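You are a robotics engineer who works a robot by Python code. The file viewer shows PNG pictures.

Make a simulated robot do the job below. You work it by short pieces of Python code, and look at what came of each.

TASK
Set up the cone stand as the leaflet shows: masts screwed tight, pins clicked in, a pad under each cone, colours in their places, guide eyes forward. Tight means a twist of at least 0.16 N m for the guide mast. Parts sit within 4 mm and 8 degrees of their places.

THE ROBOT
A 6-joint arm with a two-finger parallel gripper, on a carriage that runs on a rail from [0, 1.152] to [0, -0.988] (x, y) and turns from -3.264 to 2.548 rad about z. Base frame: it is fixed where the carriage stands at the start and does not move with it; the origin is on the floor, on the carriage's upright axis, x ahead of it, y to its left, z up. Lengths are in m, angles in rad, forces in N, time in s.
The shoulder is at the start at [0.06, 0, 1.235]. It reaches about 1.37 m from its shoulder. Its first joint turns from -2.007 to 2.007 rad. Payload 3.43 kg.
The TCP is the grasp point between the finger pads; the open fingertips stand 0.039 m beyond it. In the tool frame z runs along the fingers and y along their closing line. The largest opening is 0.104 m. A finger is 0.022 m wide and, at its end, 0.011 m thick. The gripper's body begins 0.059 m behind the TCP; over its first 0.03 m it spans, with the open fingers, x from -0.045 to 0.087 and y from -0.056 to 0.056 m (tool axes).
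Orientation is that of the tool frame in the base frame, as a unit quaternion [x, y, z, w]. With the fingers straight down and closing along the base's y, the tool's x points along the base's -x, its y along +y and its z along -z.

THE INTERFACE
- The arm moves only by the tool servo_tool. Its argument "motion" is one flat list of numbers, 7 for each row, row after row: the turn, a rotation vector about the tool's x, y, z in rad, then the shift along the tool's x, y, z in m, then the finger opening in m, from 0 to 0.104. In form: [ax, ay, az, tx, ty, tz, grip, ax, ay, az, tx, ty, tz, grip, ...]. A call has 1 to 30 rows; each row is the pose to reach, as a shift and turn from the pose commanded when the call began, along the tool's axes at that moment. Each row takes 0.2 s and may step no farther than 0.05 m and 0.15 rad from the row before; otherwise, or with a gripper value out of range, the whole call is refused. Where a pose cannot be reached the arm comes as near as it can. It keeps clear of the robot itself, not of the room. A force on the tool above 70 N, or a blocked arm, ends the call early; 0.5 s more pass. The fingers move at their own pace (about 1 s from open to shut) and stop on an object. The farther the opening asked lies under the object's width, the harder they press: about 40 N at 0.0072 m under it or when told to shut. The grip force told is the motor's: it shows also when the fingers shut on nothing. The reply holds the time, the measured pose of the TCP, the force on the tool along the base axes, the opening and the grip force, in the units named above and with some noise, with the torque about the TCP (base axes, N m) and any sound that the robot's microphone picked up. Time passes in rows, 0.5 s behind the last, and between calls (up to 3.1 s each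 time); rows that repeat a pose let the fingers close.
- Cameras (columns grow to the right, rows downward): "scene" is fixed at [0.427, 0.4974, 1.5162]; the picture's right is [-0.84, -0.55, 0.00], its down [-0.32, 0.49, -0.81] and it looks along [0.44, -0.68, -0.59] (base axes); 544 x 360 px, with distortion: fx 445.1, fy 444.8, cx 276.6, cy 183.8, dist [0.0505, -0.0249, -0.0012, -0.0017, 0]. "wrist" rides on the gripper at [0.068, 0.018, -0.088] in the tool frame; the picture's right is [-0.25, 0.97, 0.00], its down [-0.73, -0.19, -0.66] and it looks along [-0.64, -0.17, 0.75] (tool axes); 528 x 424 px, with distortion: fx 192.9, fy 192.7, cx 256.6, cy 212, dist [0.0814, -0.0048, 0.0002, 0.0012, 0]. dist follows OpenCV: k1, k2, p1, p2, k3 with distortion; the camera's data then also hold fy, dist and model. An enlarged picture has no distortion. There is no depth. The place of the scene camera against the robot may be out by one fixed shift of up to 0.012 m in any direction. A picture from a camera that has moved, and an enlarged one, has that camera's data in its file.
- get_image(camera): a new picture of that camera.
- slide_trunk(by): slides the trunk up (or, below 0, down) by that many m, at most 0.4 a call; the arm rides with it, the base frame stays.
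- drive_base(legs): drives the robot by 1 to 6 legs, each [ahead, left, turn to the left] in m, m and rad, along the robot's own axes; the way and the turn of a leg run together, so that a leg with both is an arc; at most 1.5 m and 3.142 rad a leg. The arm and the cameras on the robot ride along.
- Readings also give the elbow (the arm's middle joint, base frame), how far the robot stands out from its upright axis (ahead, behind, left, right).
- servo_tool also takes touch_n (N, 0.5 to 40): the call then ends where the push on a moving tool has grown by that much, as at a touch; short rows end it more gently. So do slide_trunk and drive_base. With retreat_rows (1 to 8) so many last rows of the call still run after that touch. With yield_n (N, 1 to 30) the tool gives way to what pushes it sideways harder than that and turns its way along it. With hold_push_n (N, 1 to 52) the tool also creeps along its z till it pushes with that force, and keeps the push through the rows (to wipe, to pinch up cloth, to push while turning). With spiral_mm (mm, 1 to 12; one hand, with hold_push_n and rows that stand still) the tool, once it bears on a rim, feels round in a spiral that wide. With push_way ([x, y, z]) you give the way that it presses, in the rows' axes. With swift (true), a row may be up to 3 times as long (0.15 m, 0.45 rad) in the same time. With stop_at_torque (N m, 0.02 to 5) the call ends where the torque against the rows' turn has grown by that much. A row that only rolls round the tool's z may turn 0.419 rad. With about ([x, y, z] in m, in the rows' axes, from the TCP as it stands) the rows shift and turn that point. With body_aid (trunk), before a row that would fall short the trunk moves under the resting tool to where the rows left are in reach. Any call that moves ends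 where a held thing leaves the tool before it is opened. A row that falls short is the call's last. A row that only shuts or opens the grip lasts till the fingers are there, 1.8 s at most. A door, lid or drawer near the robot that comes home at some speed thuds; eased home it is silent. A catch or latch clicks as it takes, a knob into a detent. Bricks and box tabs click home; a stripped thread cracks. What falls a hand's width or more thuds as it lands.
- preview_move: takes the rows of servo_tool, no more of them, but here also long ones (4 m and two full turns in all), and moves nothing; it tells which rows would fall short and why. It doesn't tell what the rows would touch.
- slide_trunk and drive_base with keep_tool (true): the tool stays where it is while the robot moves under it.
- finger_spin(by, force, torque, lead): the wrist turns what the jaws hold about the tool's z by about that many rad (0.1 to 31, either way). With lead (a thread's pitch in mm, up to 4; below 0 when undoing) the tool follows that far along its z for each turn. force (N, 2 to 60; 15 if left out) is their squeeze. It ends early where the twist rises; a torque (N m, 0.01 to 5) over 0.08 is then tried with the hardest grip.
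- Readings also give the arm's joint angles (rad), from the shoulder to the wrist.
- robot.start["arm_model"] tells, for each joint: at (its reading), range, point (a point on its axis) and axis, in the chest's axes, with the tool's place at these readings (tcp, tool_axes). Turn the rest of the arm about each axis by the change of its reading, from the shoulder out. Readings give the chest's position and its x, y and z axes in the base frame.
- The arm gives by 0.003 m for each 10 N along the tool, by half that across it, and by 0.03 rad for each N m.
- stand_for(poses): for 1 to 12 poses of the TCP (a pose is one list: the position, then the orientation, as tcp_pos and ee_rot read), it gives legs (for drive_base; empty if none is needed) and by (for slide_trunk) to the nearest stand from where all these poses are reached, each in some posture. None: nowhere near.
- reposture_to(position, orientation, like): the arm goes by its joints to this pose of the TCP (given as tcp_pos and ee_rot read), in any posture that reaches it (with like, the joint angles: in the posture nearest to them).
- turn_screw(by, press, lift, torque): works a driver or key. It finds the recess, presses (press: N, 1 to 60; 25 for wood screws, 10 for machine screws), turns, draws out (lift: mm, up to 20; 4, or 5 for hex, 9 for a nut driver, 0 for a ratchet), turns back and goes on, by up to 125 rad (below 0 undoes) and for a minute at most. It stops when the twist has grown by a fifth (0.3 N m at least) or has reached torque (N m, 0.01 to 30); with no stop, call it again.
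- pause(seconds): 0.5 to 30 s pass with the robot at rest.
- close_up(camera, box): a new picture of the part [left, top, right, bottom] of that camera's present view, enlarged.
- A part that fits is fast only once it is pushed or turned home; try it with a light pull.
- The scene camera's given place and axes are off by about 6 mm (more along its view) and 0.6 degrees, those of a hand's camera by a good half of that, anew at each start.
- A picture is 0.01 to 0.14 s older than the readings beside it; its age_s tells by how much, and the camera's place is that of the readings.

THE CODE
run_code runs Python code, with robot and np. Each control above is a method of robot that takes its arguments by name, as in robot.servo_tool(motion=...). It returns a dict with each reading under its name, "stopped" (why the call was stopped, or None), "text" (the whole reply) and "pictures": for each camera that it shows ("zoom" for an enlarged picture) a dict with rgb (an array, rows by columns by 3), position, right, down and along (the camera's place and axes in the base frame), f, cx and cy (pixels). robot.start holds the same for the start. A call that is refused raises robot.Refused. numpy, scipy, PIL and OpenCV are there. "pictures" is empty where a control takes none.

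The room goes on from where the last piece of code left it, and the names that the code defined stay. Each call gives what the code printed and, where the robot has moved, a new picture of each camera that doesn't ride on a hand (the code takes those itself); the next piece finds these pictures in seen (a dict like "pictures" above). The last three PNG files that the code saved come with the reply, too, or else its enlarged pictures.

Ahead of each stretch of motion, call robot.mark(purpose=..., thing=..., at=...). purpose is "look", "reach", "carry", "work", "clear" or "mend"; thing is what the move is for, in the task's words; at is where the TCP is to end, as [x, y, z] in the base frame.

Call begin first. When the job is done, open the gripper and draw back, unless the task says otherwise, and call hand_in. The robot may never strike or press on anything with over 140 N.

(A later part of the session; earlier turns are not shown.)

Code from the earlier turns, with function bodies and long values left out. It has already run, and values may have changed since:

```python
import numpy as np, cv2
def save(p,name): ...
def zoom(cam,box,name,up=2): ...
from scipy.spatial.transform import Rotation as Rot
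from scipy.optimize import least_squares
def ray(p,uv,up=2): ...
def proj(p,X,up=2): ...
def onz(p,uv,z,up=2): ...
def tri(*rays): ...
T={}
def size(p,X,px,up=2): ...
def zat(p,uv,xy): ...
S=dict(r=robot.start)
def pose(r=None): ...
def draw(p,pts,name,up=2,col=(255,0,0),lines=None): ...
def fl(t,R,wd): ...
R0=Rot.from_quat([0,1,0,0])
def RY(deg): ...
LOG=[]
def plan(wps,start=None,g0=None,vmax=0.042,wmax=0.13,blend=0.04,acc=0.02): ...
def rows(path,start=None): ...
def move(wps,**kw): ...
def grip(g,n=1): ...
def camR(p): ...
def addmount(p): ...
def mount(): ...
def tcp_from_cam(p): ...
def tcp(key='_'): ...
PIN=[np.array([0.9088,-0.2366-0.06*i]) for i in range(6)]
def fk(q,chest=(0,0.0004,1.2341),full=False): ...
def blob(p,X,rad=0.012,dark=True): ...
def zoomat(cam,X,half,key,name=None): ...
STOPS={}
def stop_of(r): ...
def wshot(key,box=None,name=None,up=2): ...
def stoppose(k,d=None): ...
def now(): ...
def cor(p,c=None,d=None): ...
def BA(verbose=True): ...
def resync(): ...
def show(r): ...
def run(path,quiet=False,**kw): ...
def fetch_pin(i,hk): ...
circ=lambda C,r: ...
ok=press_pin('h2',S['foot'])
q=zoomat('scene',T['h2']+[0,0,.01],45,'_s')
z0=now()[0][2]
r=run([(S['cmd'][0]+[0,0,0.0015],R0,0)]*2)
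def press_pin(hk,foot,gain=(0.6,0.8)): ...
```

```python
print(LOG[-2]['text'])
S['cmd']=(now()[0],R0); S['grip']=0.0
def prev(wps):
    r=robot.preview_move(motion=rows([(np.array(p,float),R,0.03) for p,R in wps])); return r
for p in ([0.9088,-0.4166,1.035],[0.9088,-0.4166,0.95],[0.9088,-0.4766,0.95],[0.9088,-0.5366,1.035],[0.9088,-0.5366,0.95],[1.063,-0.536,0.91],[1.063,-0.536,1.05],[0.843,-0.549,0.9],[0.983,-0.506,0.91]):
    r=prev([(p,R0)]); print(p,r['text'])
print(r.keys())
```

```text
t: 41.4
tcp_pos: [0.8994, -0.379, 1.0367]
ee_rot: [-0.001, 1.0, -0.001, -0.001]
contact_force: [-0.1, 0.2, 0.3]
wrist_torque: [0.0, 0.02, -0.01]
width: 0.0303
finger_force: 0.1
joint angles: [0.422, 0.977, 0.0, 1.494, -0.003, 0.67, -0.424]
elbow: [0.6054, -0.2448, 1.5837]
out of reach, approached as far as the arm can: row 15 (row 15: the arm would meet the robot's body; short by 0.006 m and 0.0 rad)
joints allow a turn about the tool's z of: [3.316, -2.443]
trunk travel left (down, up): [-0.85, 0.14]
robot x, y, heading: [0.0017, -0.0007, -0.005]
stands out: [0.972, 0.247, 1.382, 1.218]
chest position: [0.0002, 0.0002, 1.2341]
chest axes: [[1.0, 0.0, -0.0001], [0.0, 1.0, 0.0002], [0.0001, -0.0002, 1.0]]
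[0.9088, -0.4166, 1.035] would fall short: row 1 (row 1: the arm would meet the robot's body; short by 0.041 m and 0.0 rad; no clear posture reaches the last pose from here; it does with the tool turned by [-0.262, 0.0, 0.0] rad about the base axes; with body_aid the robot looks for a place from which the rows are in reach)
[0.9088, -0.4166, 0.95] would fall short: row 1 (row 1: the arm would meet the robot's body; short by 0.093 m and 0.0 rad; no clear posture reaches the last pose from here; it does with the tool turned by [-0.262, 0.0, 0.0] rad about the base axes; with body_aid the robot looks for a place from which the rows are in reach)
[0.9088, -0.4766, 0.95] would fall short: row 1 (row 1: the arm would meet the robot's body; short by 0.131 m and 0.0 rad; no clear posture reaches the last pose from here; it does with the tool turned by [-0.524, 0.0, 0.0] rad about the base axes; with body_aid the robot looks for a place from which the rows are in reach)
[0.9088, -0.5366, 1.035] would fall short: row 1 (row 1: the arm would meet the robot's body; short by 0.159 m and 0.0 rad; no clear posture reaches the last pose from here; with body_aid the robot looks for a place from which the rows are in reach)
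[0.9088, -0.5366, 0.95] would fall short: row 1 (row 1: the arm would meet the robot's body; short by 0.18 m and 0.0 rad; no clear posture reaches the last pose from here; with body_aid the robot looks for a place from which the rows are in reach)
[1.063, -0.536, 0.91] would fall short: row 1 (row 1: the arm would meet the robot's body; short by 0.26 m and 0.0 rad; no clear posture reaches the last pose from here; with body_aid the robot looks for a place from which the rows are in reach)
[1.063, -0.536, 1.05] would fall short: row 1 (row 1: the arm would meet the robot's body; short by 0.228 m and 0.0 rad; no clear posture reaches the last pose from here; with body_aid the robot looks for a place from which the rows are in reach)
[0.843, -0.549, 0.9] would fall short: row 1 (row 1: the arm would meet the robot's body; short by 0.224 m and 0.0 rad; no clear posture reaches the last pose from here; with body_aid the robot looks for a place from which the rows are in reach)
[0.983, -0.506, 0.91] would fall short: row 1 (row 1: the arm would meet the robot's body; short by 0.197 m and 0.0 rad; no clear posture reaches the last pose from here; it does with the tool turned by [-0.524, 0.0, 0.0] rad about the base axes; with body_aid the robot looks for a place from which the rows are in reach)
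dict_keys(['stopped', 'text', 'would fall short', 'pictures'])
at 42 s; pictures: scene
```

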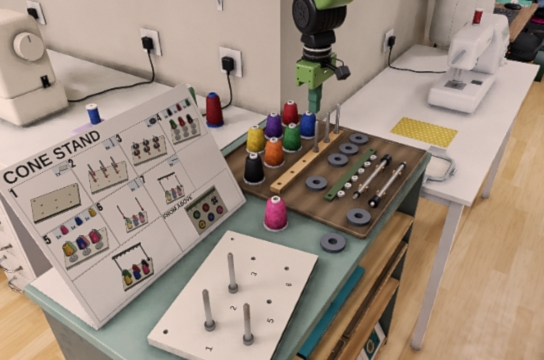

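```python
for az in (-0.5,-0.7,-0.9,-1.1,0.4,0.45,0.6,0.9):
  for rad,z in ((0.65,0.9),(0.9,0.9),(1.05,1.1)):
    p=[0.06+rad*np.cos(az),-rad*np.sin(az),z]; r=prev([(p,RY(-np.degrees(az)))]); print(az,rad,z,r['text'][:110])
def PS(p,R): return [float(a) for a in list(p)+list(R.as_quat())]
def Rzx(z,x):
    z=np.array(z,float);z/=np.linalg.norm(z);x=np.array(x,float);x-=z*(x@z);x/=np.linalg.norm(x); return Rot.from_matrix(np.stack([x,np.cross(z,x),z],1))
poses=[PS([0.9088,-0.5366,0.95],R0),PS([1.063,-0.536,0.92],R0),PS([0.843,-0.549,0.895],RY(90)),PS([0.689,-0.415,0.892],Rzx([0,1,-1],[0,1,1])),PS([0.735,-0.355,0.892],Rzx([0,-1,-1],[0,-1,1])),PS([0.838,0.217,1.07],R0),PS([0.713,0.158,0.91],R0)]
print(robot.stand_for(poses=poses))
```

```text
-0.5 0.65 0.9 would fall short: row 1 (row 1: the arm would meet the robot's body; short by 0.047 m and 0.035 rad; no clear 
-0.5 0.9 0.9 would fall short: row 1 (row 1: the arm would meet the robot's body; short by 0.07 m and 0.052 rad; no clear p
-0.5 1.05 1.1 would fall short: row 1 (row 1: the arm would meet the robot's body; short by 0.087 m and 0.052 rad; no clear 
-0.7 0.65 0.9 would fall short: row 1 (row 1: the arm would meet the robot's body; short by 0.178 m and 0.14 rad; no clear p
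-0.7 0.9 0.9 would fall short: row 1 (row 1: the arm would meet the robot's body; short by 0.255 m and 0.175 rad; no clear 
-0.7 1.05 1.1 would fall short: row 1 (row 1: the arm would meet the robot's body; short by 0.307 m and 0.209 rad; no clear 
-0.9 0.65 0.9 would fall short: row 1 (row 1: the arm would meet the robot's body; short by 0.3 m and 0.279 rad; no clear po
-0.9 0.9 0.9 would fall short: row 1 (row 1: the arm would meet the robot's body; short by 0.42 m and 0.332 rad; no clear p
-0.9 1.05 1.1 would fall short: row 1 (row 1: the arm would meet the robot's body; short by 0.498 m and 0.384 rad; no clear 
-1.1 0.65 0.9 would fall short: row 1 (row 1: the arm would meet the robot's body; short by 0.411 m and 0.401 rad; no clear 
-1.1 0.9 0.9 would fall short: row 1 (row 1: the arm would meet the robot's body; short by 0.567 m and 0.506 rad; no clear 
-1.1 1.05 1.1 would fall short: row 1 (row 1: the arm would meet the robot's body; short by 0.665 m and 0.524 rad; no clear 
0.4 0.65 0.9 every row is in reach
0.4 0.9 0.9 every row is in reach
0.4 1.05 1.1 every row is in reach
0.45 0.65 0.9 would fall short: row 1 (row 1: the arm would meet the robot's body; short by 0.288 m and 0.436 rad; no clear 
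0.45 0.9 0.9 would fall short: row 1 (row 1: the arm would meet the robot's body; short by 0.134 m and 0.436 rad; no clear 
0.45 1.05 1.1 would fall short: row 1 (row 1: the arm would meet the robot's body; short by 0.146 m and 0.436 rad; no clear 
0.6 0.65 0.9 would fall short: row 1 (row 1: the arm would meet the robot's body; short by 0.328 m and 0.593 rad; no clear 
0.6 0.9 0.9 would fall short: row 1 (row 1: the arm would meet the robot's body; short by 0.21 m and 0.611 rad; no clear p
0.6 1.05 1.1 would fall short: row 1 (row 1: the arm would meet the robot's body; short by 0.227 m and 0.611 rad; no clear 
0.9 0.65 0.9 would fall short: row 1 (row 1: the arm would meet the robot's body; short by 0.472 m and 0.89 rad; no clear p
0.9 0.9 0.9 would fall short: row 1 (row 1: the arm would meet the robot's body; short by 0.45 m and 0.908 rad; no clear p
0.9 1.05 1.1 would fall short: row 1 (row 1: the arm would meet the robot's body; short by 0.486 m and 0.89 rad; no clear p
{'stopped': None, 'text': 'legs: None\nby: None', 'legs': None, 'by': None, 'pictures': {}}
at 42 s; pictures: scene
```

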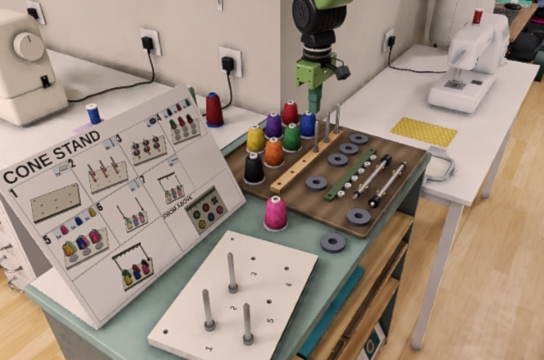

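```python
fk0=fk
def fkr(r,full=False):
    o=fk0(r['joint angles'],(0,0,0),full); C=Rot.from_matrix(np.array(r['chest axes']).T); c=np.array(r['chest position'])
    return (C.apply(o[0])+c,C*o[1])+(([C.apply(p)+c for p in o[2]],) if full else ())
def stop_of(r):
    k=r['t']
    if k not in STOPS: STOPS[k]=dict(r=r,fk=fkr(r),d=np.zeros(6))
    return k
def resync():
    t,R=fkr(S['r']); F=R.inv().apply(S['r']['contact_force'])
    S['cmd']=(t-R.apply(F*np.array([.00015,.00015,.0003])),S['cmd'][1])
def show(r):
    t,R=fkr(r)
    print('t',r['t'],'fk',t,'rot',np.round(np.degrees((R*R0.inv()).as_rotvec()),2),'F',r['contact_force'],'T',r['wrist_torque'],'w',r['width'],r['finger_force'],'stop:',(r['stopped'] or '')[:70])
    known=('t:','tcp_pos','ee_rot','contact_force','wrist_torque','width','finger_force','joint angles','elbow','trunk travel','robot x','stands out','chest','joints allow')
    for l in r['text'].split('\n'):
        if not l.startswith(known) and l!=r['stopped']: print('   |',l)
def run(path,quiet=False,check=True,**kw):
    m=rows(path)
    if check:
        pv=robot.preview_move(motion=m)
        if 'every row is in reach' not in pv['text']: raise RuntimeError(pv['text'])
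    r=robot.servo_tool(motion=m,**kw); S['r']=r; LOG.append(r); S['grip']=path[-1][2]
    S['cmd']=(path[-1][0],path[-1][1]); short='out of reach' in r['text']
    if r['stopped'] or short or 'hold_push_n' in kw or 'yield_n' in kw: resync()
    if not quiet: show(r); print('   fk-cmd mm',np.round((now()[0]-S['cmd'][0])*1000,1))
    if short or (r['stopped'] and not kw): raise RuntimeError('move ended early')
    return r
robot.mark(purpose='reach',thing='pin',at=[*PIN[3],0.95])
r=robot.drive_base(legs=[[0,0,-0.207]],keep_tool=True); S['r']=r; LOG.append(r); print(r['text']); print(fkr(r)[0],np.degrees((fkr(r)[1]*R0.inv()).as_rotvec()))
p=wshot('w3'); draw(cor(p),[T[k] for k in ('pin4','pin5','pin6','padC','padD','padE','green','blue','orange','black','red','yellow')],'a.png')
```

```text
t: 44.6
tcp_pos: [0.8987, -0.3782, 1.038]
ee_rot: [0.001, 1.0, 0.001, -0.002]
contact_force: [0.5, -0.2, 0.2]
wrist_torque: [-0.02, 0.01, 0.03]
width: 0.0
finger_force: 35.8
joint angles: [0.204, 0.974, 0.0, 1.504, 0.002, 0.668, -0.412]
elbow: [0.6061, -0.2513, 1.5841]
trunk travel left (down, up): [-0.85, 0.14]
robot x, y, heading: [0.0037, -0.001, -0.2]
stands out: [1.025, 0.417, 1.381, 1.219]
chest position: [-0.0001, 0.0005, 1.2341]
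chest axes: [[0.9786, -0.2059, 0.0001], [0.2059, 0.9786, -0.0001], [-0.0001, 0.0001, 1.0]]
[ 0.8981 -0.3779  1.0353] [ 0.1614  0.2055 -0.0567]
at 45 s; pictures: scene, a.png
```

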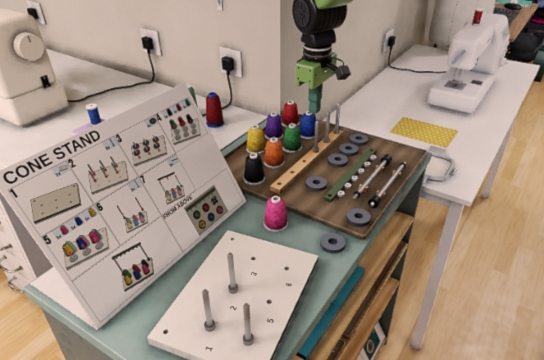

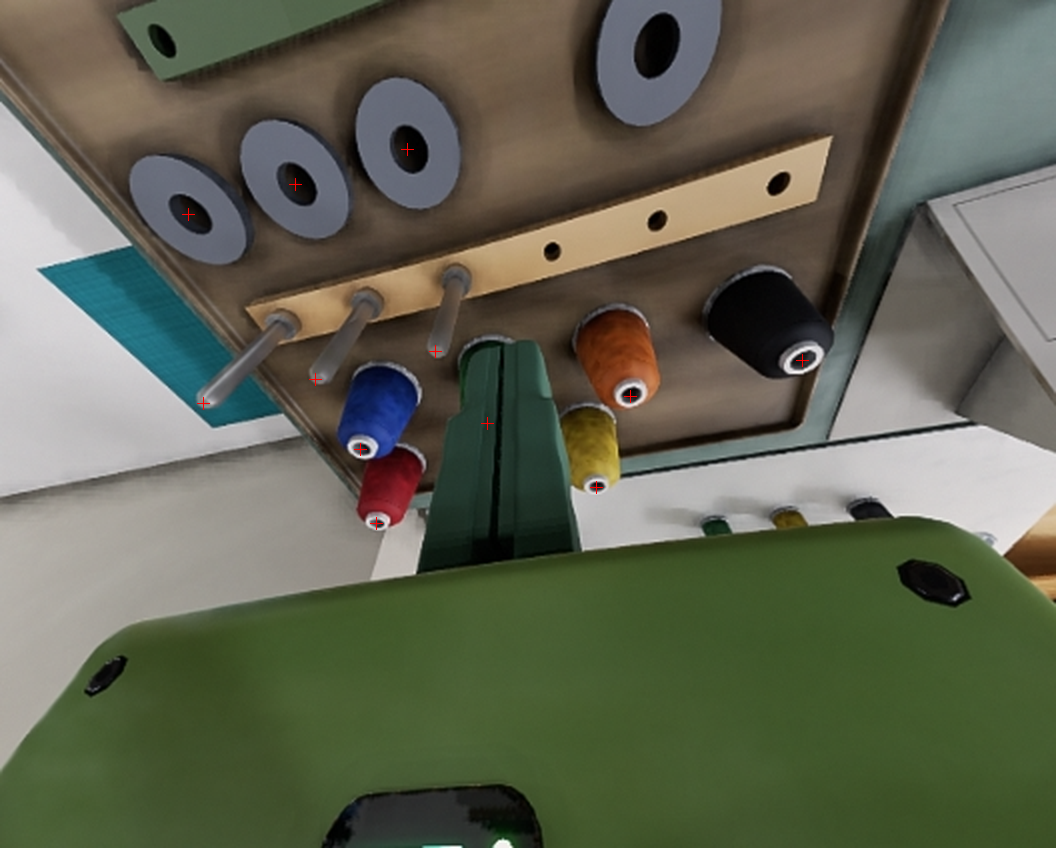

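```python
for k in ('padC','padD','padE'): zoomat('wrist',T[k],44,'w3'+k)
for k in ('blue','red','yellow','black','orange','pin4','pin5','pin6'): zoomat('wrist',T[k],44,'w3'+k)
wshot('w3bar',[40,0,200,128])
def take_pin(i,hk,via=None):
    x,y=PIN[i]; c=S['cmd'][0]
    robot.mark(purpose='reach',thing='pin',at=[x,y,0.95])
    move((via or [])+[([x,y,1.03],R0,0.03),([x,y,0.95],R0,0.024)],blend=0.03,acc=0.012)
    r=grip(0.0)
    assert 0.008<r['width']<0.012
    t,R=now(); S['off']=R.inv().apply(np.r_[x,y,0.8683]-t); S['off'][1]=0; print('foot in tool',S['off'])
    h=T[hk]
    robot.mark(purpose='carry',thing='pin',at=[h[0],h[1],0.951])
    hx=h[0]+S['off'][0]; zc=1.075
    move([([x,y,zc],R0,0),([hx,h[1],zc],R0,0),([hx,h[1],0.974],R0,0)],blend=0.035,acc=0.012)
    t,R=now(); foot=t+R.apply(S['off']); print('foot',foot,'hole',h); S['foot']=foot
    p=wshot('hov',[205,60,325,200]); q=zoomat('scene',h+[0,0,.02],45,'hovs')
    L=[circ(foot+[0,0,.0185],.009),circ(h,.005)]
    draw(cor(p),[],'a.png',lines=L); draw(cor(q),[],'b.png',lines=L)
def fetch_pin(i,hk):
    c=S['cmd'][0]
    robot.mark(purpose='clear',thing='pin',at=[c[0],c[1],1.02])
    run([(c-[0,0,0.003],R0,0.026)])
    S['cmd']=(now()[0],R0); c=S['cmd'][0]
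    take_pin(i,hk,[([c[0],c[1],1.035],R0,0.03)])
S['cmd']=(now()[0],R0)
take_pin(3,'h5')
```

```text
t 46.3 fk [ 0.9094 -0.417   0.9497] rot [0.22 0.3  0.04] F [0.4, -0.2, 0.2] T [-0.03, 0.04, -0.02] w 0.0246 0.1 stop: 
   fk-cmd mm [ 0.6 -0.4 -0.3]
t 47.0 fk [ 0.9095 -0.4169  0.9496] rot [ 0.25  0.29 -0.  ] F [0.7, 0.5, -0.6] T [0.01, 0.04, -0.02] w 0.0098 40.1 stop: 
   | mean force: [0.0, 0.44, 0.21]
   fk-cmd mm [ 0.7 -0.3 -0.4]
foot in tool [0.0003 0.     0.0813]
t 51.7 fk [0.7304 0.0738 0.9756] rot [ 0.24  0.22 -0.01] F [0.7, -0.3, 0.7] T [-0.03, -0.01, -0.04] w 0.0098 40.9 stop: 
   fk-cmd mm [ 0.8 -0.7  1.6]
foot [0.7298 0.0741 0.8942] hole [0.7293 0.0745 0.8794]
at 52 s; pictures: scene, a.png, b.png
```

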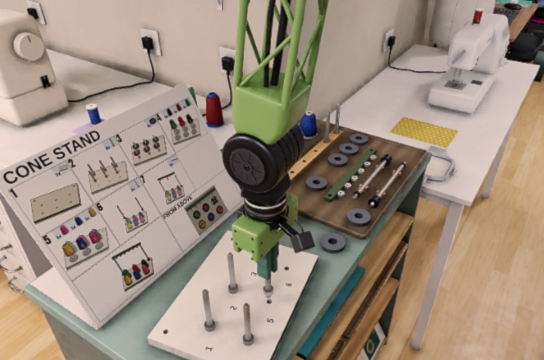

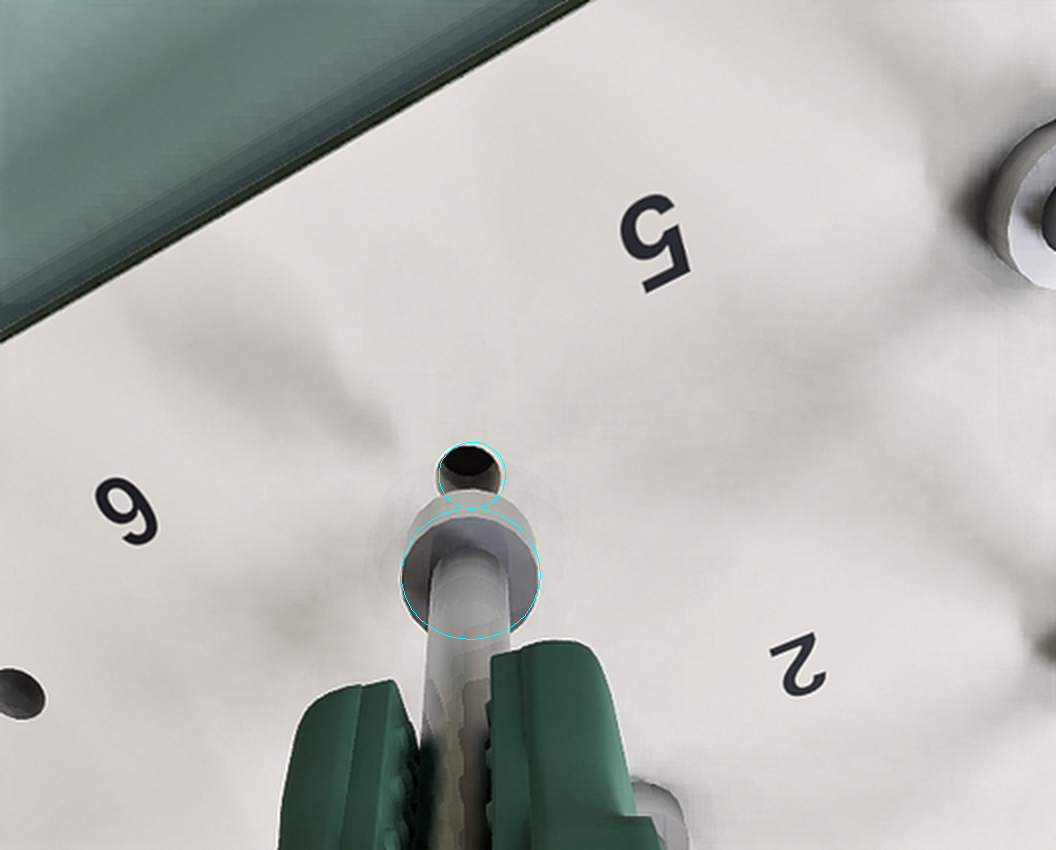

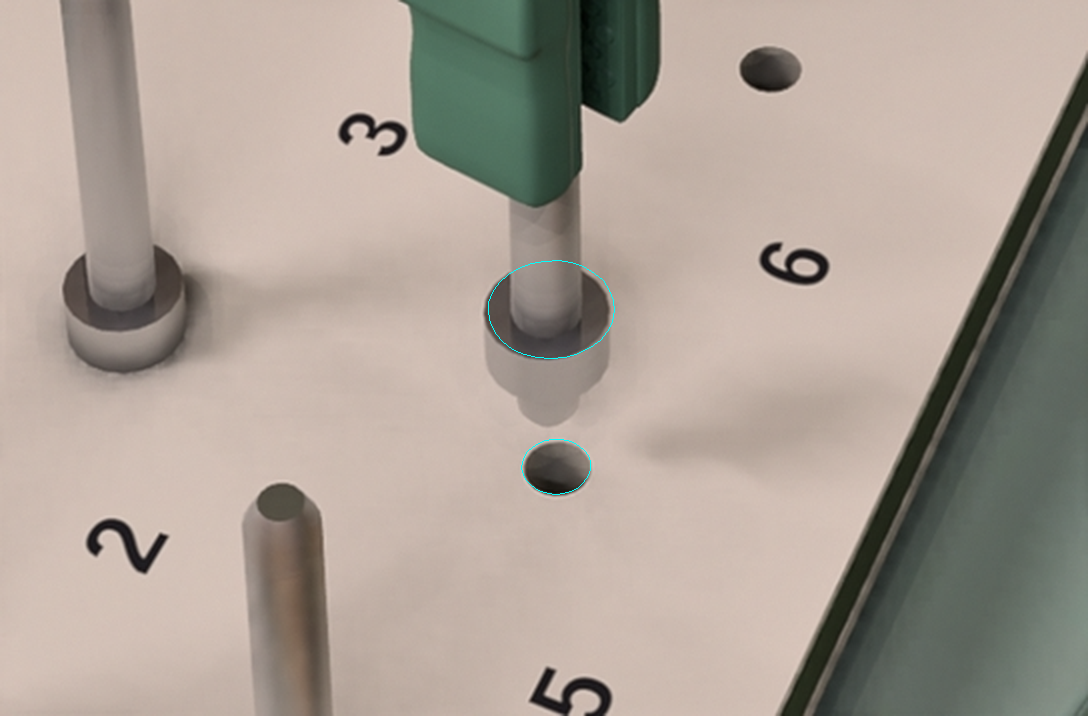

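```python
def fetch_pin(i,hk,Rfix=None):
    c=S['cmd'][0]
    robot.mark(purpose='clear',thing='pin',at=[c[0],c[1],1.02])
    run([(c-[0,0,0.003],R0,0.026)])
    S['cmd']=(now()[0],Rfix or R0); c=S['cmd'][0]
    take_pin(i,hk,[([c[0],c[1],1.035],R0,0.03)])
ok=press_pin('h5',S['foot']+[.0006,0,0]); print(ok)
if ok: fetch_pin(4,'h3',Rot.from_rotvec(np.radians([0.2,0.2,0]))*R0)
```

```text
corr [-0.6441  0.2928  0.    ]
t 53.7 fk [0.7295 0.0734 0.9518] rot [0.19 0.23 0.03] F [-0.3, 0.1, 0.5] T [-0.04, -0.02, 0.02] w 0.0098 39.8 stop: stopped in row 4: the force on the tool changed by as much as was aske
   | heard: snap
   fk-cmd mm [-0.   0.   0.1]
t 54.2 fk [0.7293 0.0744 0.9518] rot [0.09 0.51 0.03] F [-1.4, -1.8, -7.6] T [-0.1, 0.17, -0.01] w 0.0098 40.2 stop: 
   fk-cmd mm [ 0.4 -0.4 -3. ]
rose mm -0.03328496779453349
True
t 55.0 fk [0.7293 0.0739 0.9506] rot [ 0.33  0.24 -0.07] F [0.0, -0.4, -0.1] T [-0.02, 0.02, 0.01] w 0.0263 0.1 stop: 
   fk-cmd mm [ 0.4 -0.9 -1.3]
t 59.4 fk [ 0.9072 -0.4767  0.9498] rot [-0.08  0.09 -0.07] F [0.3, 0.1, -0.4] T [0.01, -0.01, 0.03] w 0.0246 0.0 stop: 
   fk-cmd mm [-1.6 -0.1 -0.2]
t 60.2 fk [ 0.9076 -0.4769  0.9518] rot [-0.14 -0.02 -0.07] F [-0.4, 1.0, 0.0] T [0.01, 0.01, 0.0] w 0.0099 39.8 stop: 
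   | mean force: [-0.03, -0.22, -0.37]
   fk-cmd mm [-1.2 -0.3  1.8]
foot in tool [-0.0012  0.      0.0835]
t 64.6 fk [0.8126 0.0045 0.9749] rot [-0.16 -0.02  0.  ] F [0.5, 0.1, -0.9] T [-0.02, 0.0, 0.0] w 0.0099 39.9 stop: 
   fk-cmd mm [-0.4  0.5  0.9]
foot [0.8138 0.0042 0.8914] hole [0.8141 0.004  0.8794]
at 65 s; pictures: scene, a.png, b.png
```

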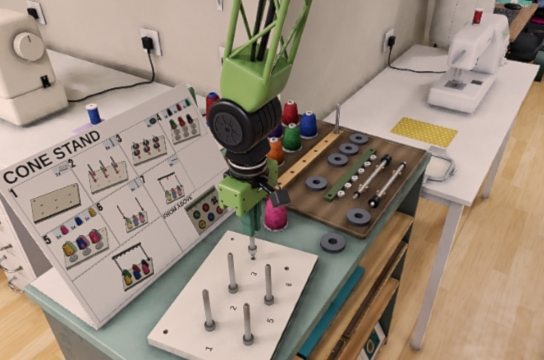

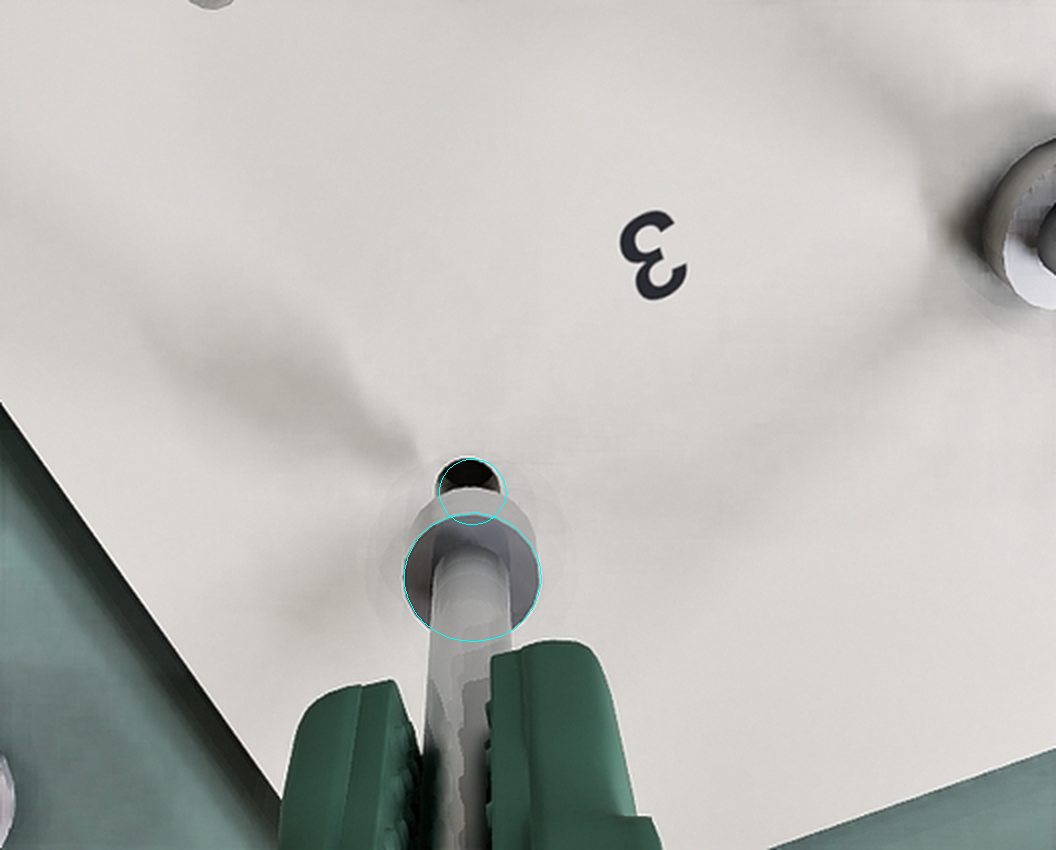

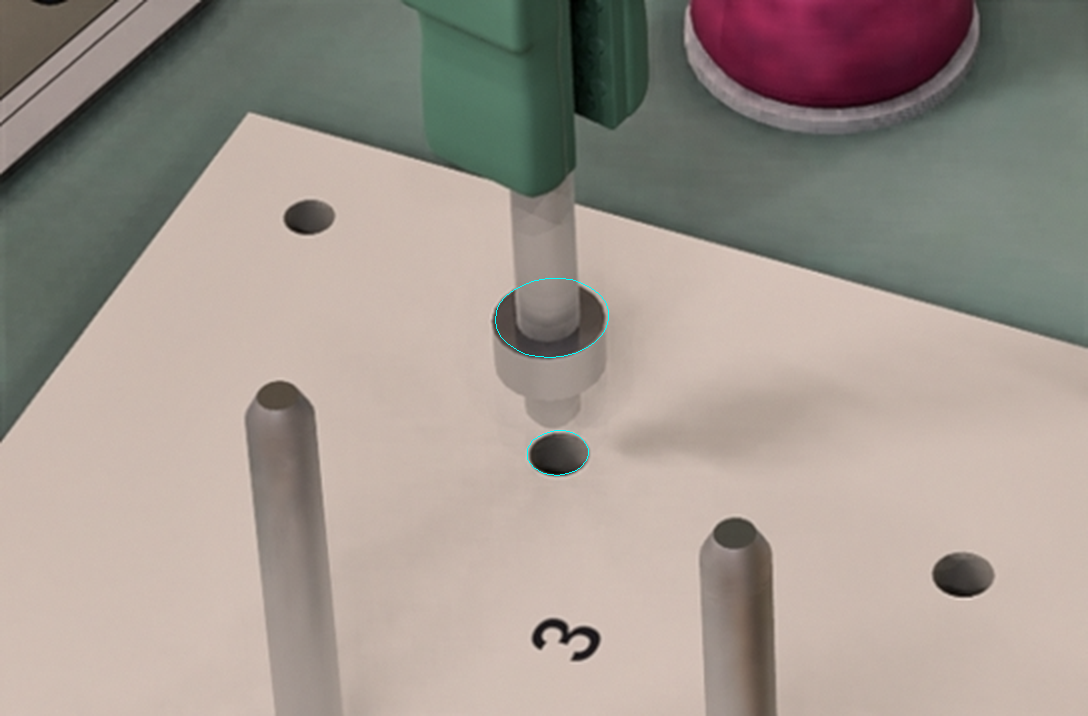

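```python
ok=press_pin('h3',S['foot']+[.0003,0.0003,0]); print(ok)
if ok: fetch_pin(5,'h6')
```

```text
corr [ 0.0402 -0.4412  0.    ]
t 66.4 fk [0.8128 0.0042 0.9529] rot [-0.22  0.03 -0.12] F [-0.9, -1.5, 1.1] T [-0.05, 0.02, 0.03] w 0.0099 40.3 stop: stopped in row 4: the force on the tool changed by as much as was aske
   | heard: snap
   fk-cmd mm [-0.1 -0.2  0.3]
t 66.9 fk [0.8126 0.0038 0.9533] rot [-0.27  0.31 -0.19] F [-1.1, -2.1, -5.5] T [-0.11, 0.15, 0.0] w 0.0099 39.7 stop: 
   fk-cmd mm [-0.4  0.2 -2.7]
rose mm 0.33860857624234963
True
t 67.7 fk [0.8136 0.0049 0.9532] rot [-0.03 -0.2   0.02] F [-0.2, -0.2, 0.0] T [-0.02, 0.0, 0.0] w 0.0267 0.0 stop: 
   fk-cmd mm [0.6 1.3 0.3]
t 72.5 fk [ 0.9066 -0.5373  0.9491] rot [0.02 0.03 0.02] F [0.2, 0.7, -0.9] T [-0.04, -0.03, -0.01] w 0.0245 0.0 stop: 
   fk-cmd mm [-2.2 -0.7 -0.9]
t 73.3 fk [ 0.9075 -0.5374  0.9498] rot [ 0.05 -0.06  0.06] F [0.6, 0.9, -1.2] T [0.06, 0.0, 0.03] w 0.0101 39.7 stop: 
   | mean force: [0.36, 0.63, 0.13]
   fk-cmd mm [-1.3 -0.8 -0.2]
foot in tool [-0.0012  0.      0.0815]
t 78.0 fk [ 0.7438 -0.0084  0.9733] rot [-0.03 -0.09 -0.04] F [0.6, -0.1, 0.7] T [-0.01, -0.01, 0.0] w 0.0101 39.8 stop: 
   fk-cmd mm [-0.3  0.6 -0.7]
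foot [ 0.7452 -0.0085  0.8918] hole [ 0.7453 -0.009   0.8794]
at 78 s; pictures: scene, a.png, b.png
```

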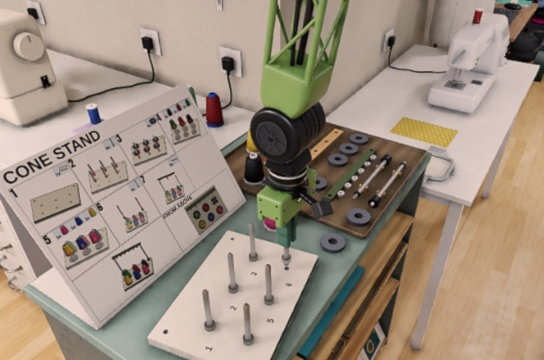

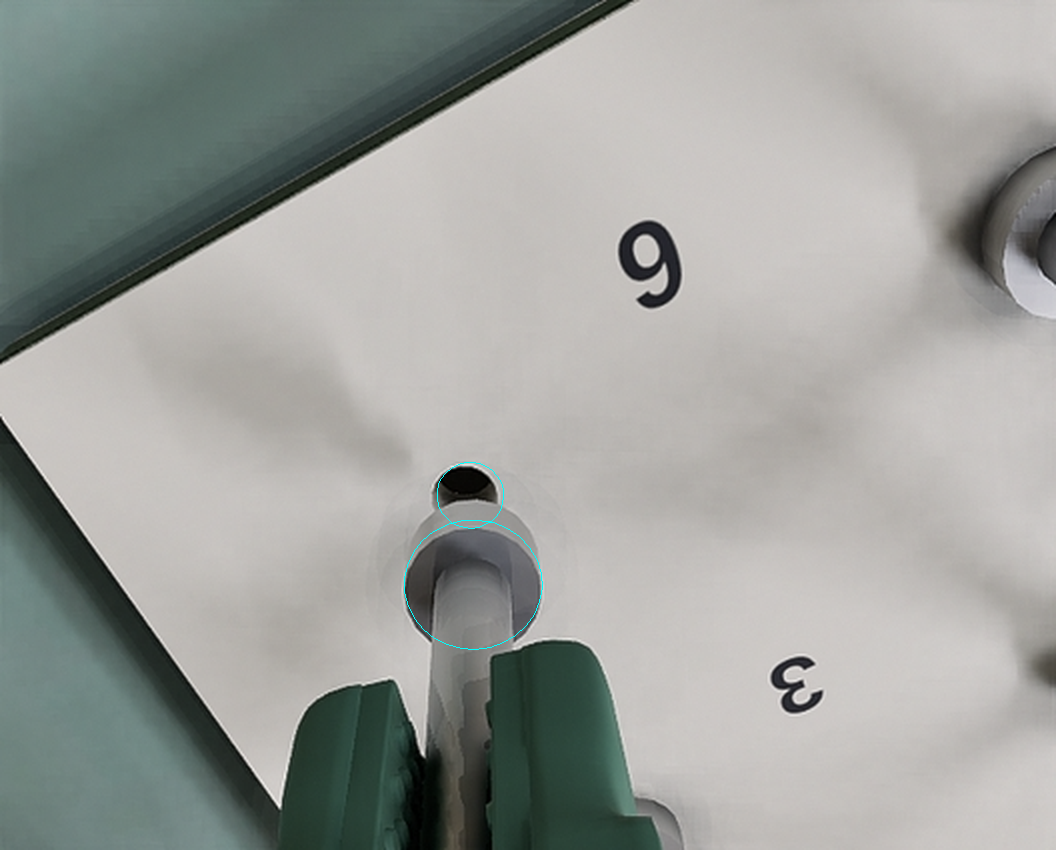

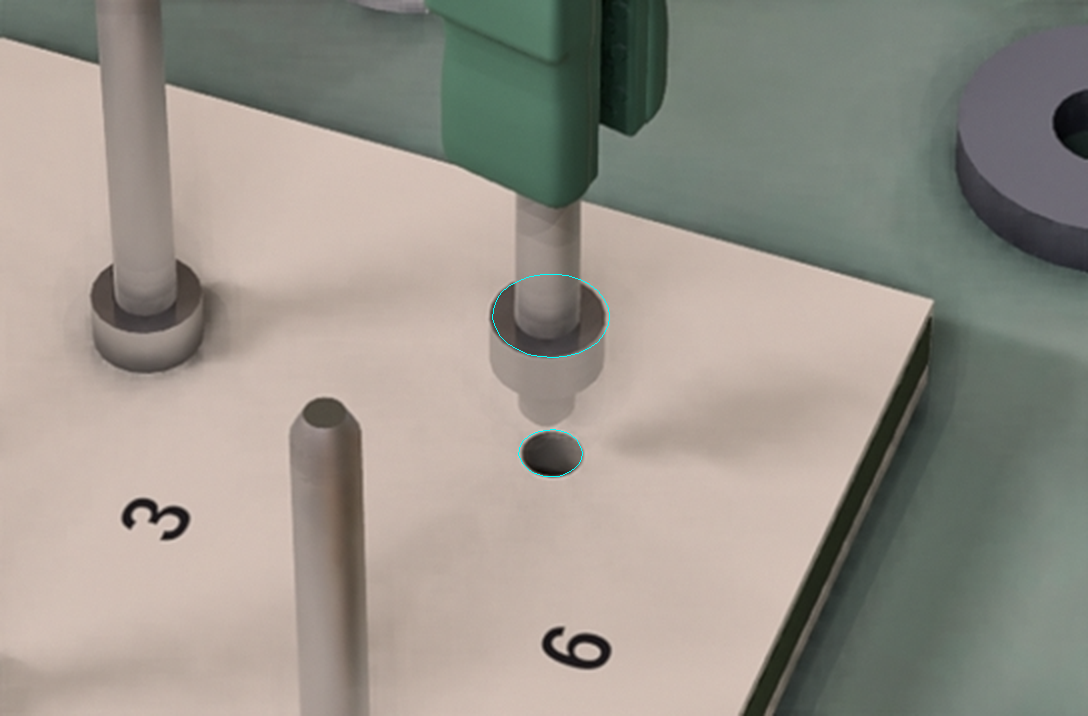

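```python
ok=press_pin('h6',S['foot']+[.0005,0.0004,0]); print(ok)
def fitcirc(p,C,r,zfix=True,search=0.002,pol=0,n=90,mask=None,dbg=False):
    """fit a horizontal circle (centre xy, radius) to image edges; p: corrected picture"""
    img=cv2.GaussianBlur(p['rgb'].astype(np.float32),(0,0),0.7); C=np.array(C,float)
    from scipy.ndimage import map_coordinates
    for it,sr in enumerate((search,search/2,search/3)):
        pts=[];wt=[]
        for a in np.linspace(0,2*np.pi,n,endpoint=False):
            if mask is not None and not mask(a): continue
            e=np.array([np.cos(a),np.sin(a),0]); rr=np.linspace(r-sr,r+sr,61); uv=proj(p,C+rr[:,None]*e,1)
            if uv.min()<1 or uv[:,0].max()>img.shape[1]-2 or uv[:,1].max()>img.shape[0]-2: continue
            v=np.stack([map_coordinates(img[...,k],[uv[:,1],uv[:,0]],order=1) for k in range(3)],1); g=np.gradient(v,axis=0)
            s=np.linalg.norm(g,axis=1) if pol==0 else pol*g.sum(1)
            i=np.argmax(s)
            if 0<i<60: pts.append((C+rr[i]*e)[:2]); wt.append(s[i])
        pts=np.array(pts)
        f=least_squares(lambda x:(np.linalg.norm(pts-x[:2],axis=1)-x[2])*1e3,np.r_[C[:2],r],loss='cauchy',f_scale=0.15,x_scale=1e-3)
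        C[:2]=f.x[:2]; r=f.x[2]
    return C,r,float(np.median(np.abs(f.fun))),len(pts)
for k in ('padC','padD','padE'):
    print(k,T[k],fitcirc(cor('w3'+k),T[k],0.0097,pol=1),fitcirc(cor('s_cone'),T[k],0.0097,pol=1))
print(fitcirc(cor('w1a'),T['padB'],0.0097,pol=1),fitcirc(cor('s_pin'),T['padB'],0.0097,pol=1),fitcirc(cor('w1a'),T['padB'],0.026,pol=-1))
```

```text
corr [-0.1965 -0.7676  0.    ]
t 79.9 fk [ 0.7425 -0.0096  0.9506] rot [ 0.01  0.04 -0.04] F [-0.2, 0.1, -0.1] T [0.01, 0.0, -0.01] w 0.0101 39.7 stop: stopped in row 4: the force on the tool changed by as much as was aske
   | heard: snap
   fk-cmd mm [-0.  0. -0.]
t 80.3 fk [ 0.7425 -0.0103  0.9506] rot [ 0.16  0.33 -0.02] F [-1.2, 1.6, -8.3] T [0.16, 0.05, 0.04] w 0.0101 40.0 stop: 
   fk-cmd mm [-1.5 -0.6 -3. ]
rose mm 0.038079376224797734
True
padC [ 0.8436 -0.419   0.8732] (array([ 0.8441, -0.4183,  0.8732]), np.float64(0.009706614167055273), 0.02975167652028137, 90) (array([ 0.8436, -0.419 ,  0.8732]), np.float64(0.0094782655858895), 0.1976468261766194, 81)
padD [ 0.8436 -0.4839  0.8732] (array([ 0.8441, -0.4832,  0.8732]), np.float64(0.009698600568913782), 0.024032204089906653, 90) (array([ 0.8434, -0.4841,  0.8732]), np.float64(0.009473726298091484), 0.2216874544811098, 82)
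padE [ 0.8434 -0.5492  0.8732] (array([ 0.8441, -0.548 ,  0.8732]), np.float64(0.009695519535252106), 0.042352270853873025, 90) (array([ 0.8431, -0.5489,  0.8732]), np.float64(0.00938752255994062), 0.2315434816712869, 71)
(array([ 0.8402, -0.2967,  0.8732]), np.float64(0.009666997106131848), 0.10114304484454967, 90) (array([ 0.8394, -0.2963,  0.8732]), np.float64(0.00962116439718178), 0.0869275053995526, 88) (array([ 0.8402, -0.2966,  0.8732]), np.float64(0.025907951745337197), 0.0888061460948171, 90)
at 80 s; pictures: scene
```

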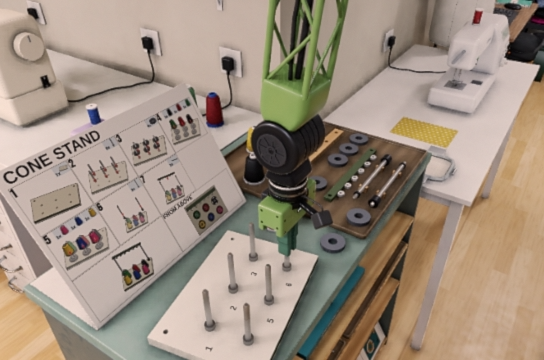

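```python
T['padC'][:2]=[0.8440,-0.4186];T['padD'][:2]=[0.8440,-0.4835];T['padE'][:2]=[0.8440,-0.5484];T['padB'][:2]=[0.8401,-0.2966]
c=S['cmd'][0]
robot.mark(purpose='clear',thing='pin',at=[c[0],c[1],1.02])
run([(c-[0,0,0.003],R0,0.026)])
S['cmd']=(now()[0],R0); c=S['cmd'][0]
x,y,z=T['padE']; Rp=RY(90)
robot.mark(purpose='reach',thing='pad',at=[x,y,0.897])
move([([c[0],c[1],1.03],R0,0.035),([x,y,1.0],Rp,0.063),([x,y,0.8975],Rp,0.063)],blend=0.035,acc=0.012)
p=wshot('pE',[170,90,350,235]); draw(cor(p),[],'a.png',lines=[circ(T['padE'],.0097),circ(T['padE'],.026)])
print(fitcirc(cor(p),T['padE'],0.0097,pol=1),fitcirc(cor(p),T['padE'],0.026,pol=-1))
q=zoomat('scene',T['padE'],45,'_s','b.png')
```

```text
t 81.1 fk [ 0.7438 -0.0101  0.9512] rot [-0.1   0.03 -0.04] F [0.2, -0.5, -0.1] T [-0.02, 0.0, 0.01] w 0.0263 0.1 stop: 
   fk-cmd mm [-0.1 -0.3  0.6]
t 85.6 fk [ 0.8423 -0.5493  0.8992] rot [-0.12  0.08 89.72] F [-0.3, 0.6, 0.0] T [0.01, -0.02, 0.01] w 0.0633 0.1 stop: 
   fk-cmd mm [-1.7 -0.9  1.7]
(array([ 0.8437, -0.5479,  0.8732]), np.float64(0.009780462229432078), 0.042446671524531965, 90) (array([ 0.8437, -0.548 ,  0.8732]), np.float64(0.02606504685233397), 0.06340222367970036, 87)
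at 86 s; pictures: scene, a.png, b.png
```

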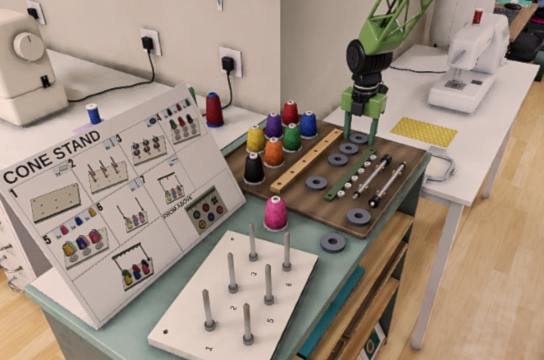

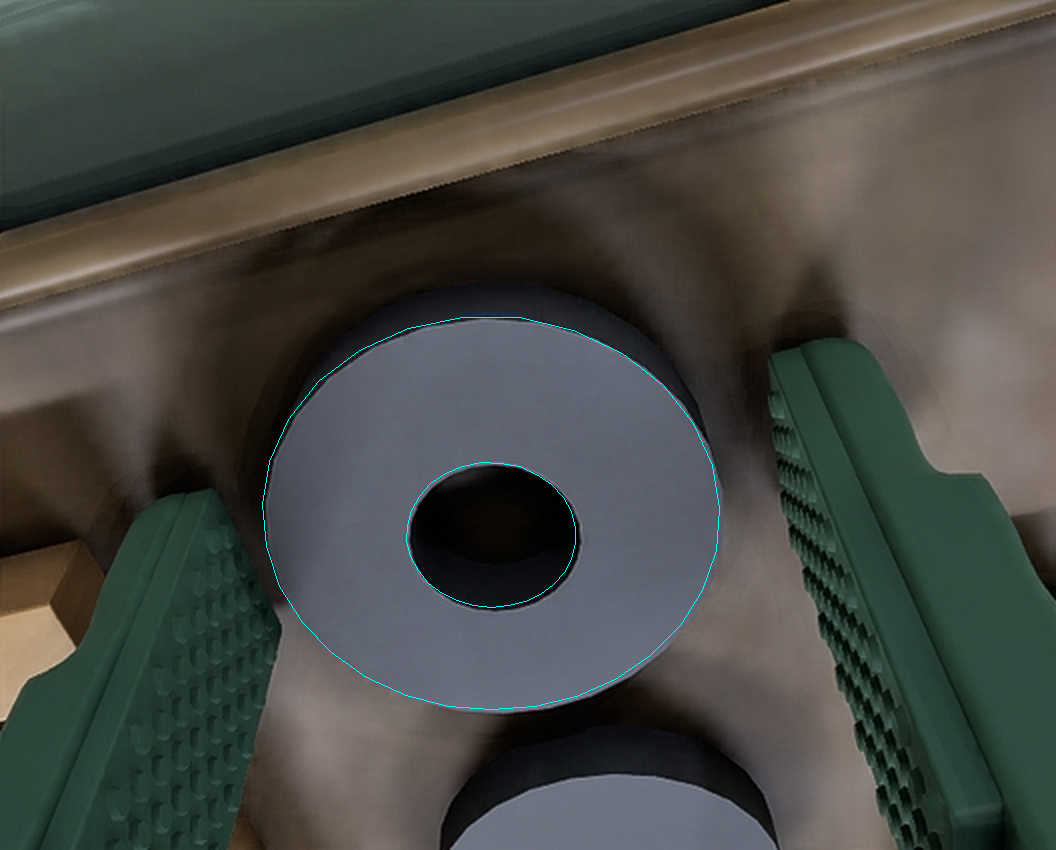

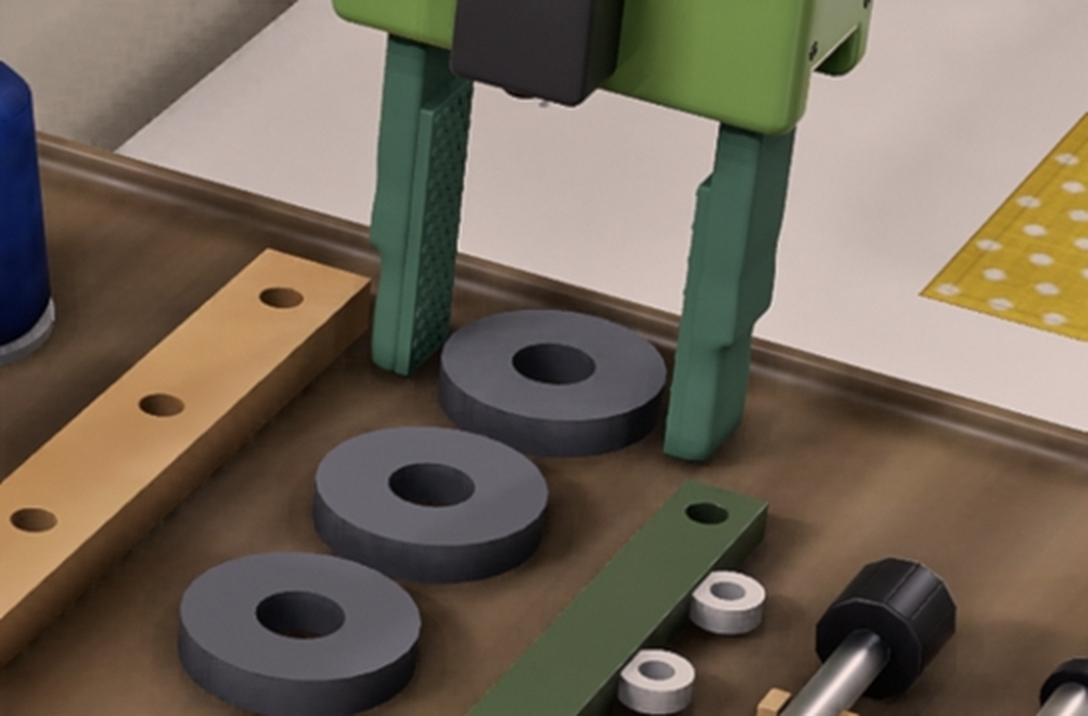

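```python
def grab_pad(C,Rp):
    d=np.r_[C[:2],0.8972]-now()[0]; c=S['cmd'][0]+d*[.7,.7,.8]
    r=run([(c,Rp,0.059),(c,Rp,0.04)])
    assert 0.047<r['width']<0.055
def inhand(key,guess,r1,r2=None,box=[170,90,350,235]):
    """ring's top centre in the tool frame, from the wrist picture"""
    p=cor(wshot(key,box)); t,R=now(); C=t+R.apply(guess)
    for it in range(2):
        a=fitcirc(p,C,r1,pol=1,search=0.003); b=fitcirc(p,a[0],r2,pol=0,search=0.0015)
        s=r2/b[1]; C=p['position']+(b[0]-p['position'])*s
    print('ring',a,b); return R.inv().apply(C-t)
grab_pad([0.8437,-0.548],Rp)
S['off']=inhand('g',[0,0,0.024],0.0097,0.026); print(S['off'])
def carry_pad(hk,Rq,via=None):
    h=T[hk]; c=S['cmd'][0]; o=Rq.apply(S['off']+[0,0,0.010]); e=h-o   # TCP when seated
    robot.mark(purpose='carry',thing='pad',at=[float(a) for a in e])
    move([([c[0],c[1],1.03],S['cmd'][1],0.04)]+(via or [])+[(e+[0,0,0.125],Rq,0.04),(e+[0,0,0.098],Rq,0.04)],blend=0.025,acc=0.012)
    t,R=now(); print('pad bottom',t+R.apply(S['off']+[0,0,.01]),'pin',h); S['seat']=e
    p=wshot('hov',[170,90,350,235]); q=zoomat('scene',h+[0,0,.095],45,'hovs')
    L=[circ(t+R.apply(S['off']),.0097),circ(t+R.apply(S['off']),.026),circ(h+[0,0,.0892],.003),circ(h+[0,0,.0085],.009)]
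    draw(cor(p),[],'a.png',lines=L); draw(cor(q),[],'b.png',lines=L)
carry_pad('h2',Rp)
```

```text
t 86.3 fk [ 0.8436 -0.5479  0.8967] rot [-0.05  0.1  89.83] F [-0.2, 0.3, 0.7] T [0.02, -0.04, 0.0] w 0.0519 39.6 stop: 
   fk-cmd mm [-1.3 -0.4  0.8]
ring (array([ 0.844 , -0.5473,  0.8729]), np.float64(0.009755243026864745), 0.032578940007488635, 90) (array([ 0.844 , -0.5473,  0.8729]), np.float64(0.02599968091208767), 0.06715574497497163, 88)
[-0.0006 -0.0004  0.0238]
t 91.2 fk [0.7973 0.0876 1.0097] rot [-0.03  0.07 89.74] F [0.5, -0.1, -0.7] T [-0.03, 0.02, 0.01] w 0.0519 40.0 stop: 
   fk-cmd mm [-0.5  0.7 -1.5]
pad bottom [0.7977 0.0881 0.9759] pin [0.7982 0.0875 0.8794]
at 91 s; pictures: scene, a.png, b.png
```

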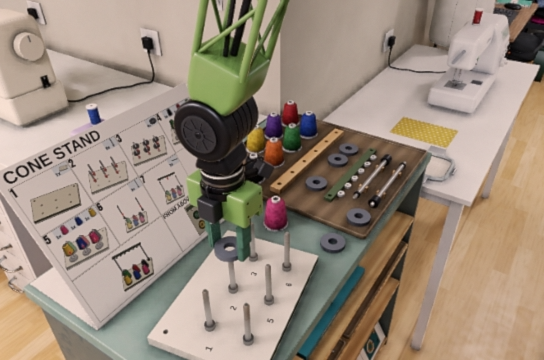

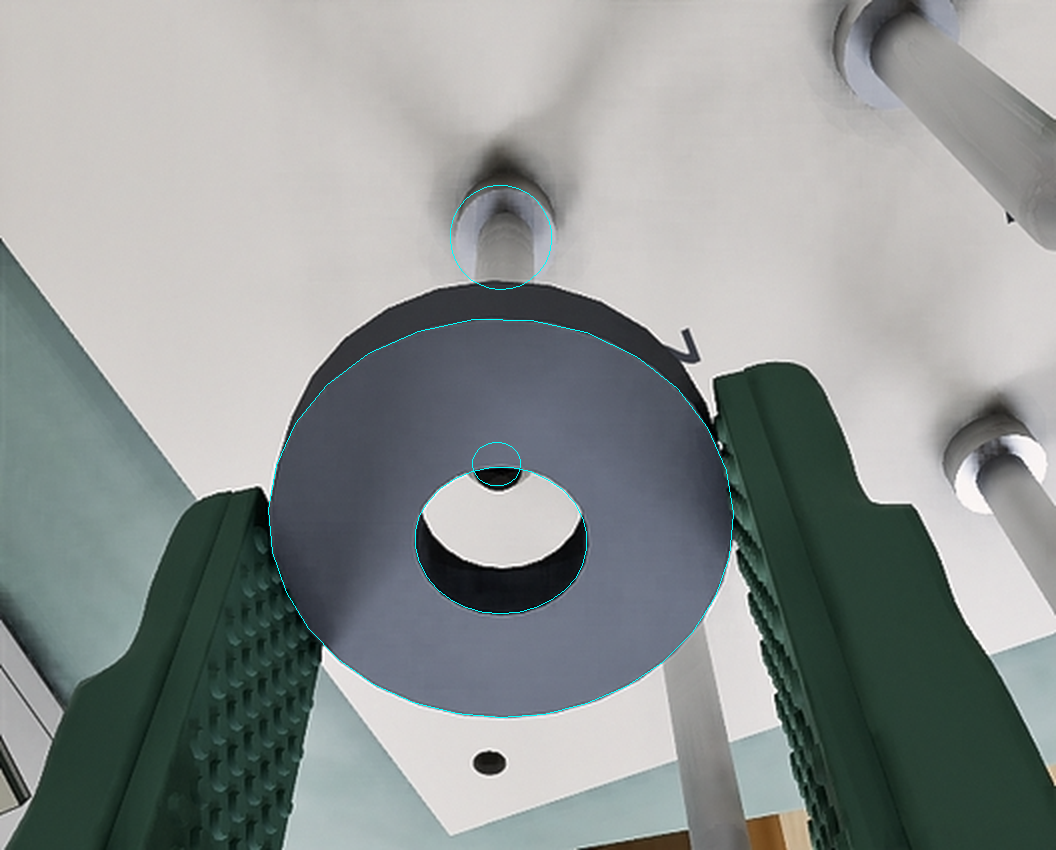

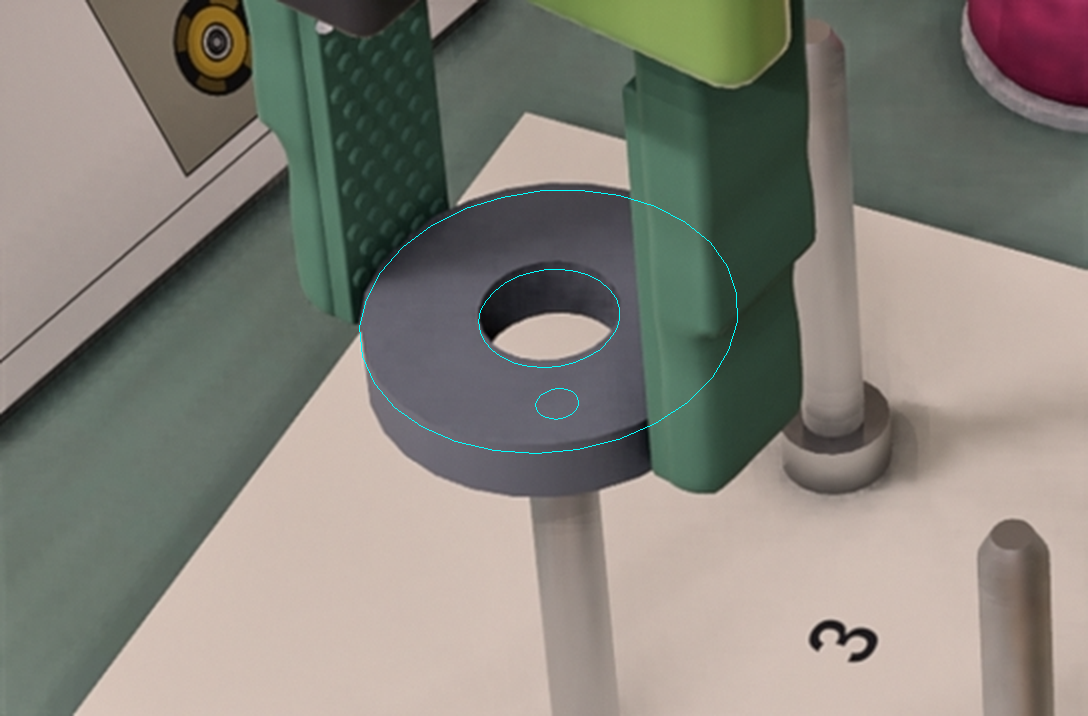

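```python
def padviews(hk):
    h=T[hk]; t,R=now(); C=t+R.apply(S['off']); print('pad top',C,'pin',h, 'diff mm',(C-h)[:2]*1e3)
    p=wshot('hov',[200,115,320,211]); q=zoomat('scene',h+[0,0,.02],45,'hovs')
    L=[circ(C,.0097),circ(C,.026),circ(np.r_[h[:2],C[2]],.005),circ(h+[0,0,.0085],.009),circ(h+[0,0,.0892],.003)]
    draw(cor(p),[],'a.png',lines=L); draw(cor(q),[],'b.png',lines=L)
c=S['cmd'][0]
move([([c[0],c[1],S['seat'][2]+0.0125],Rp,0.04)],acc=0.012,vmax=0.025)
padviews('h2')
```

```text
t 92.7 fk [0.798  0.0861 0.9244] rot [-0.    0.11 89.74] F [0.6, -0.1, -1.3] T [0.01, -0.01, 0.01] w 0.0519 39.9 stop: 
   fk-cmd mm [ 0.2 -0.8 -1.3]
pad top [0.7984 0.0867 0.9006] pin [0.7982 0.0875 0.8794] diff mm [ 0.179  -0.8161]
at 93 s; pictures: scene, a.png, b.png
```

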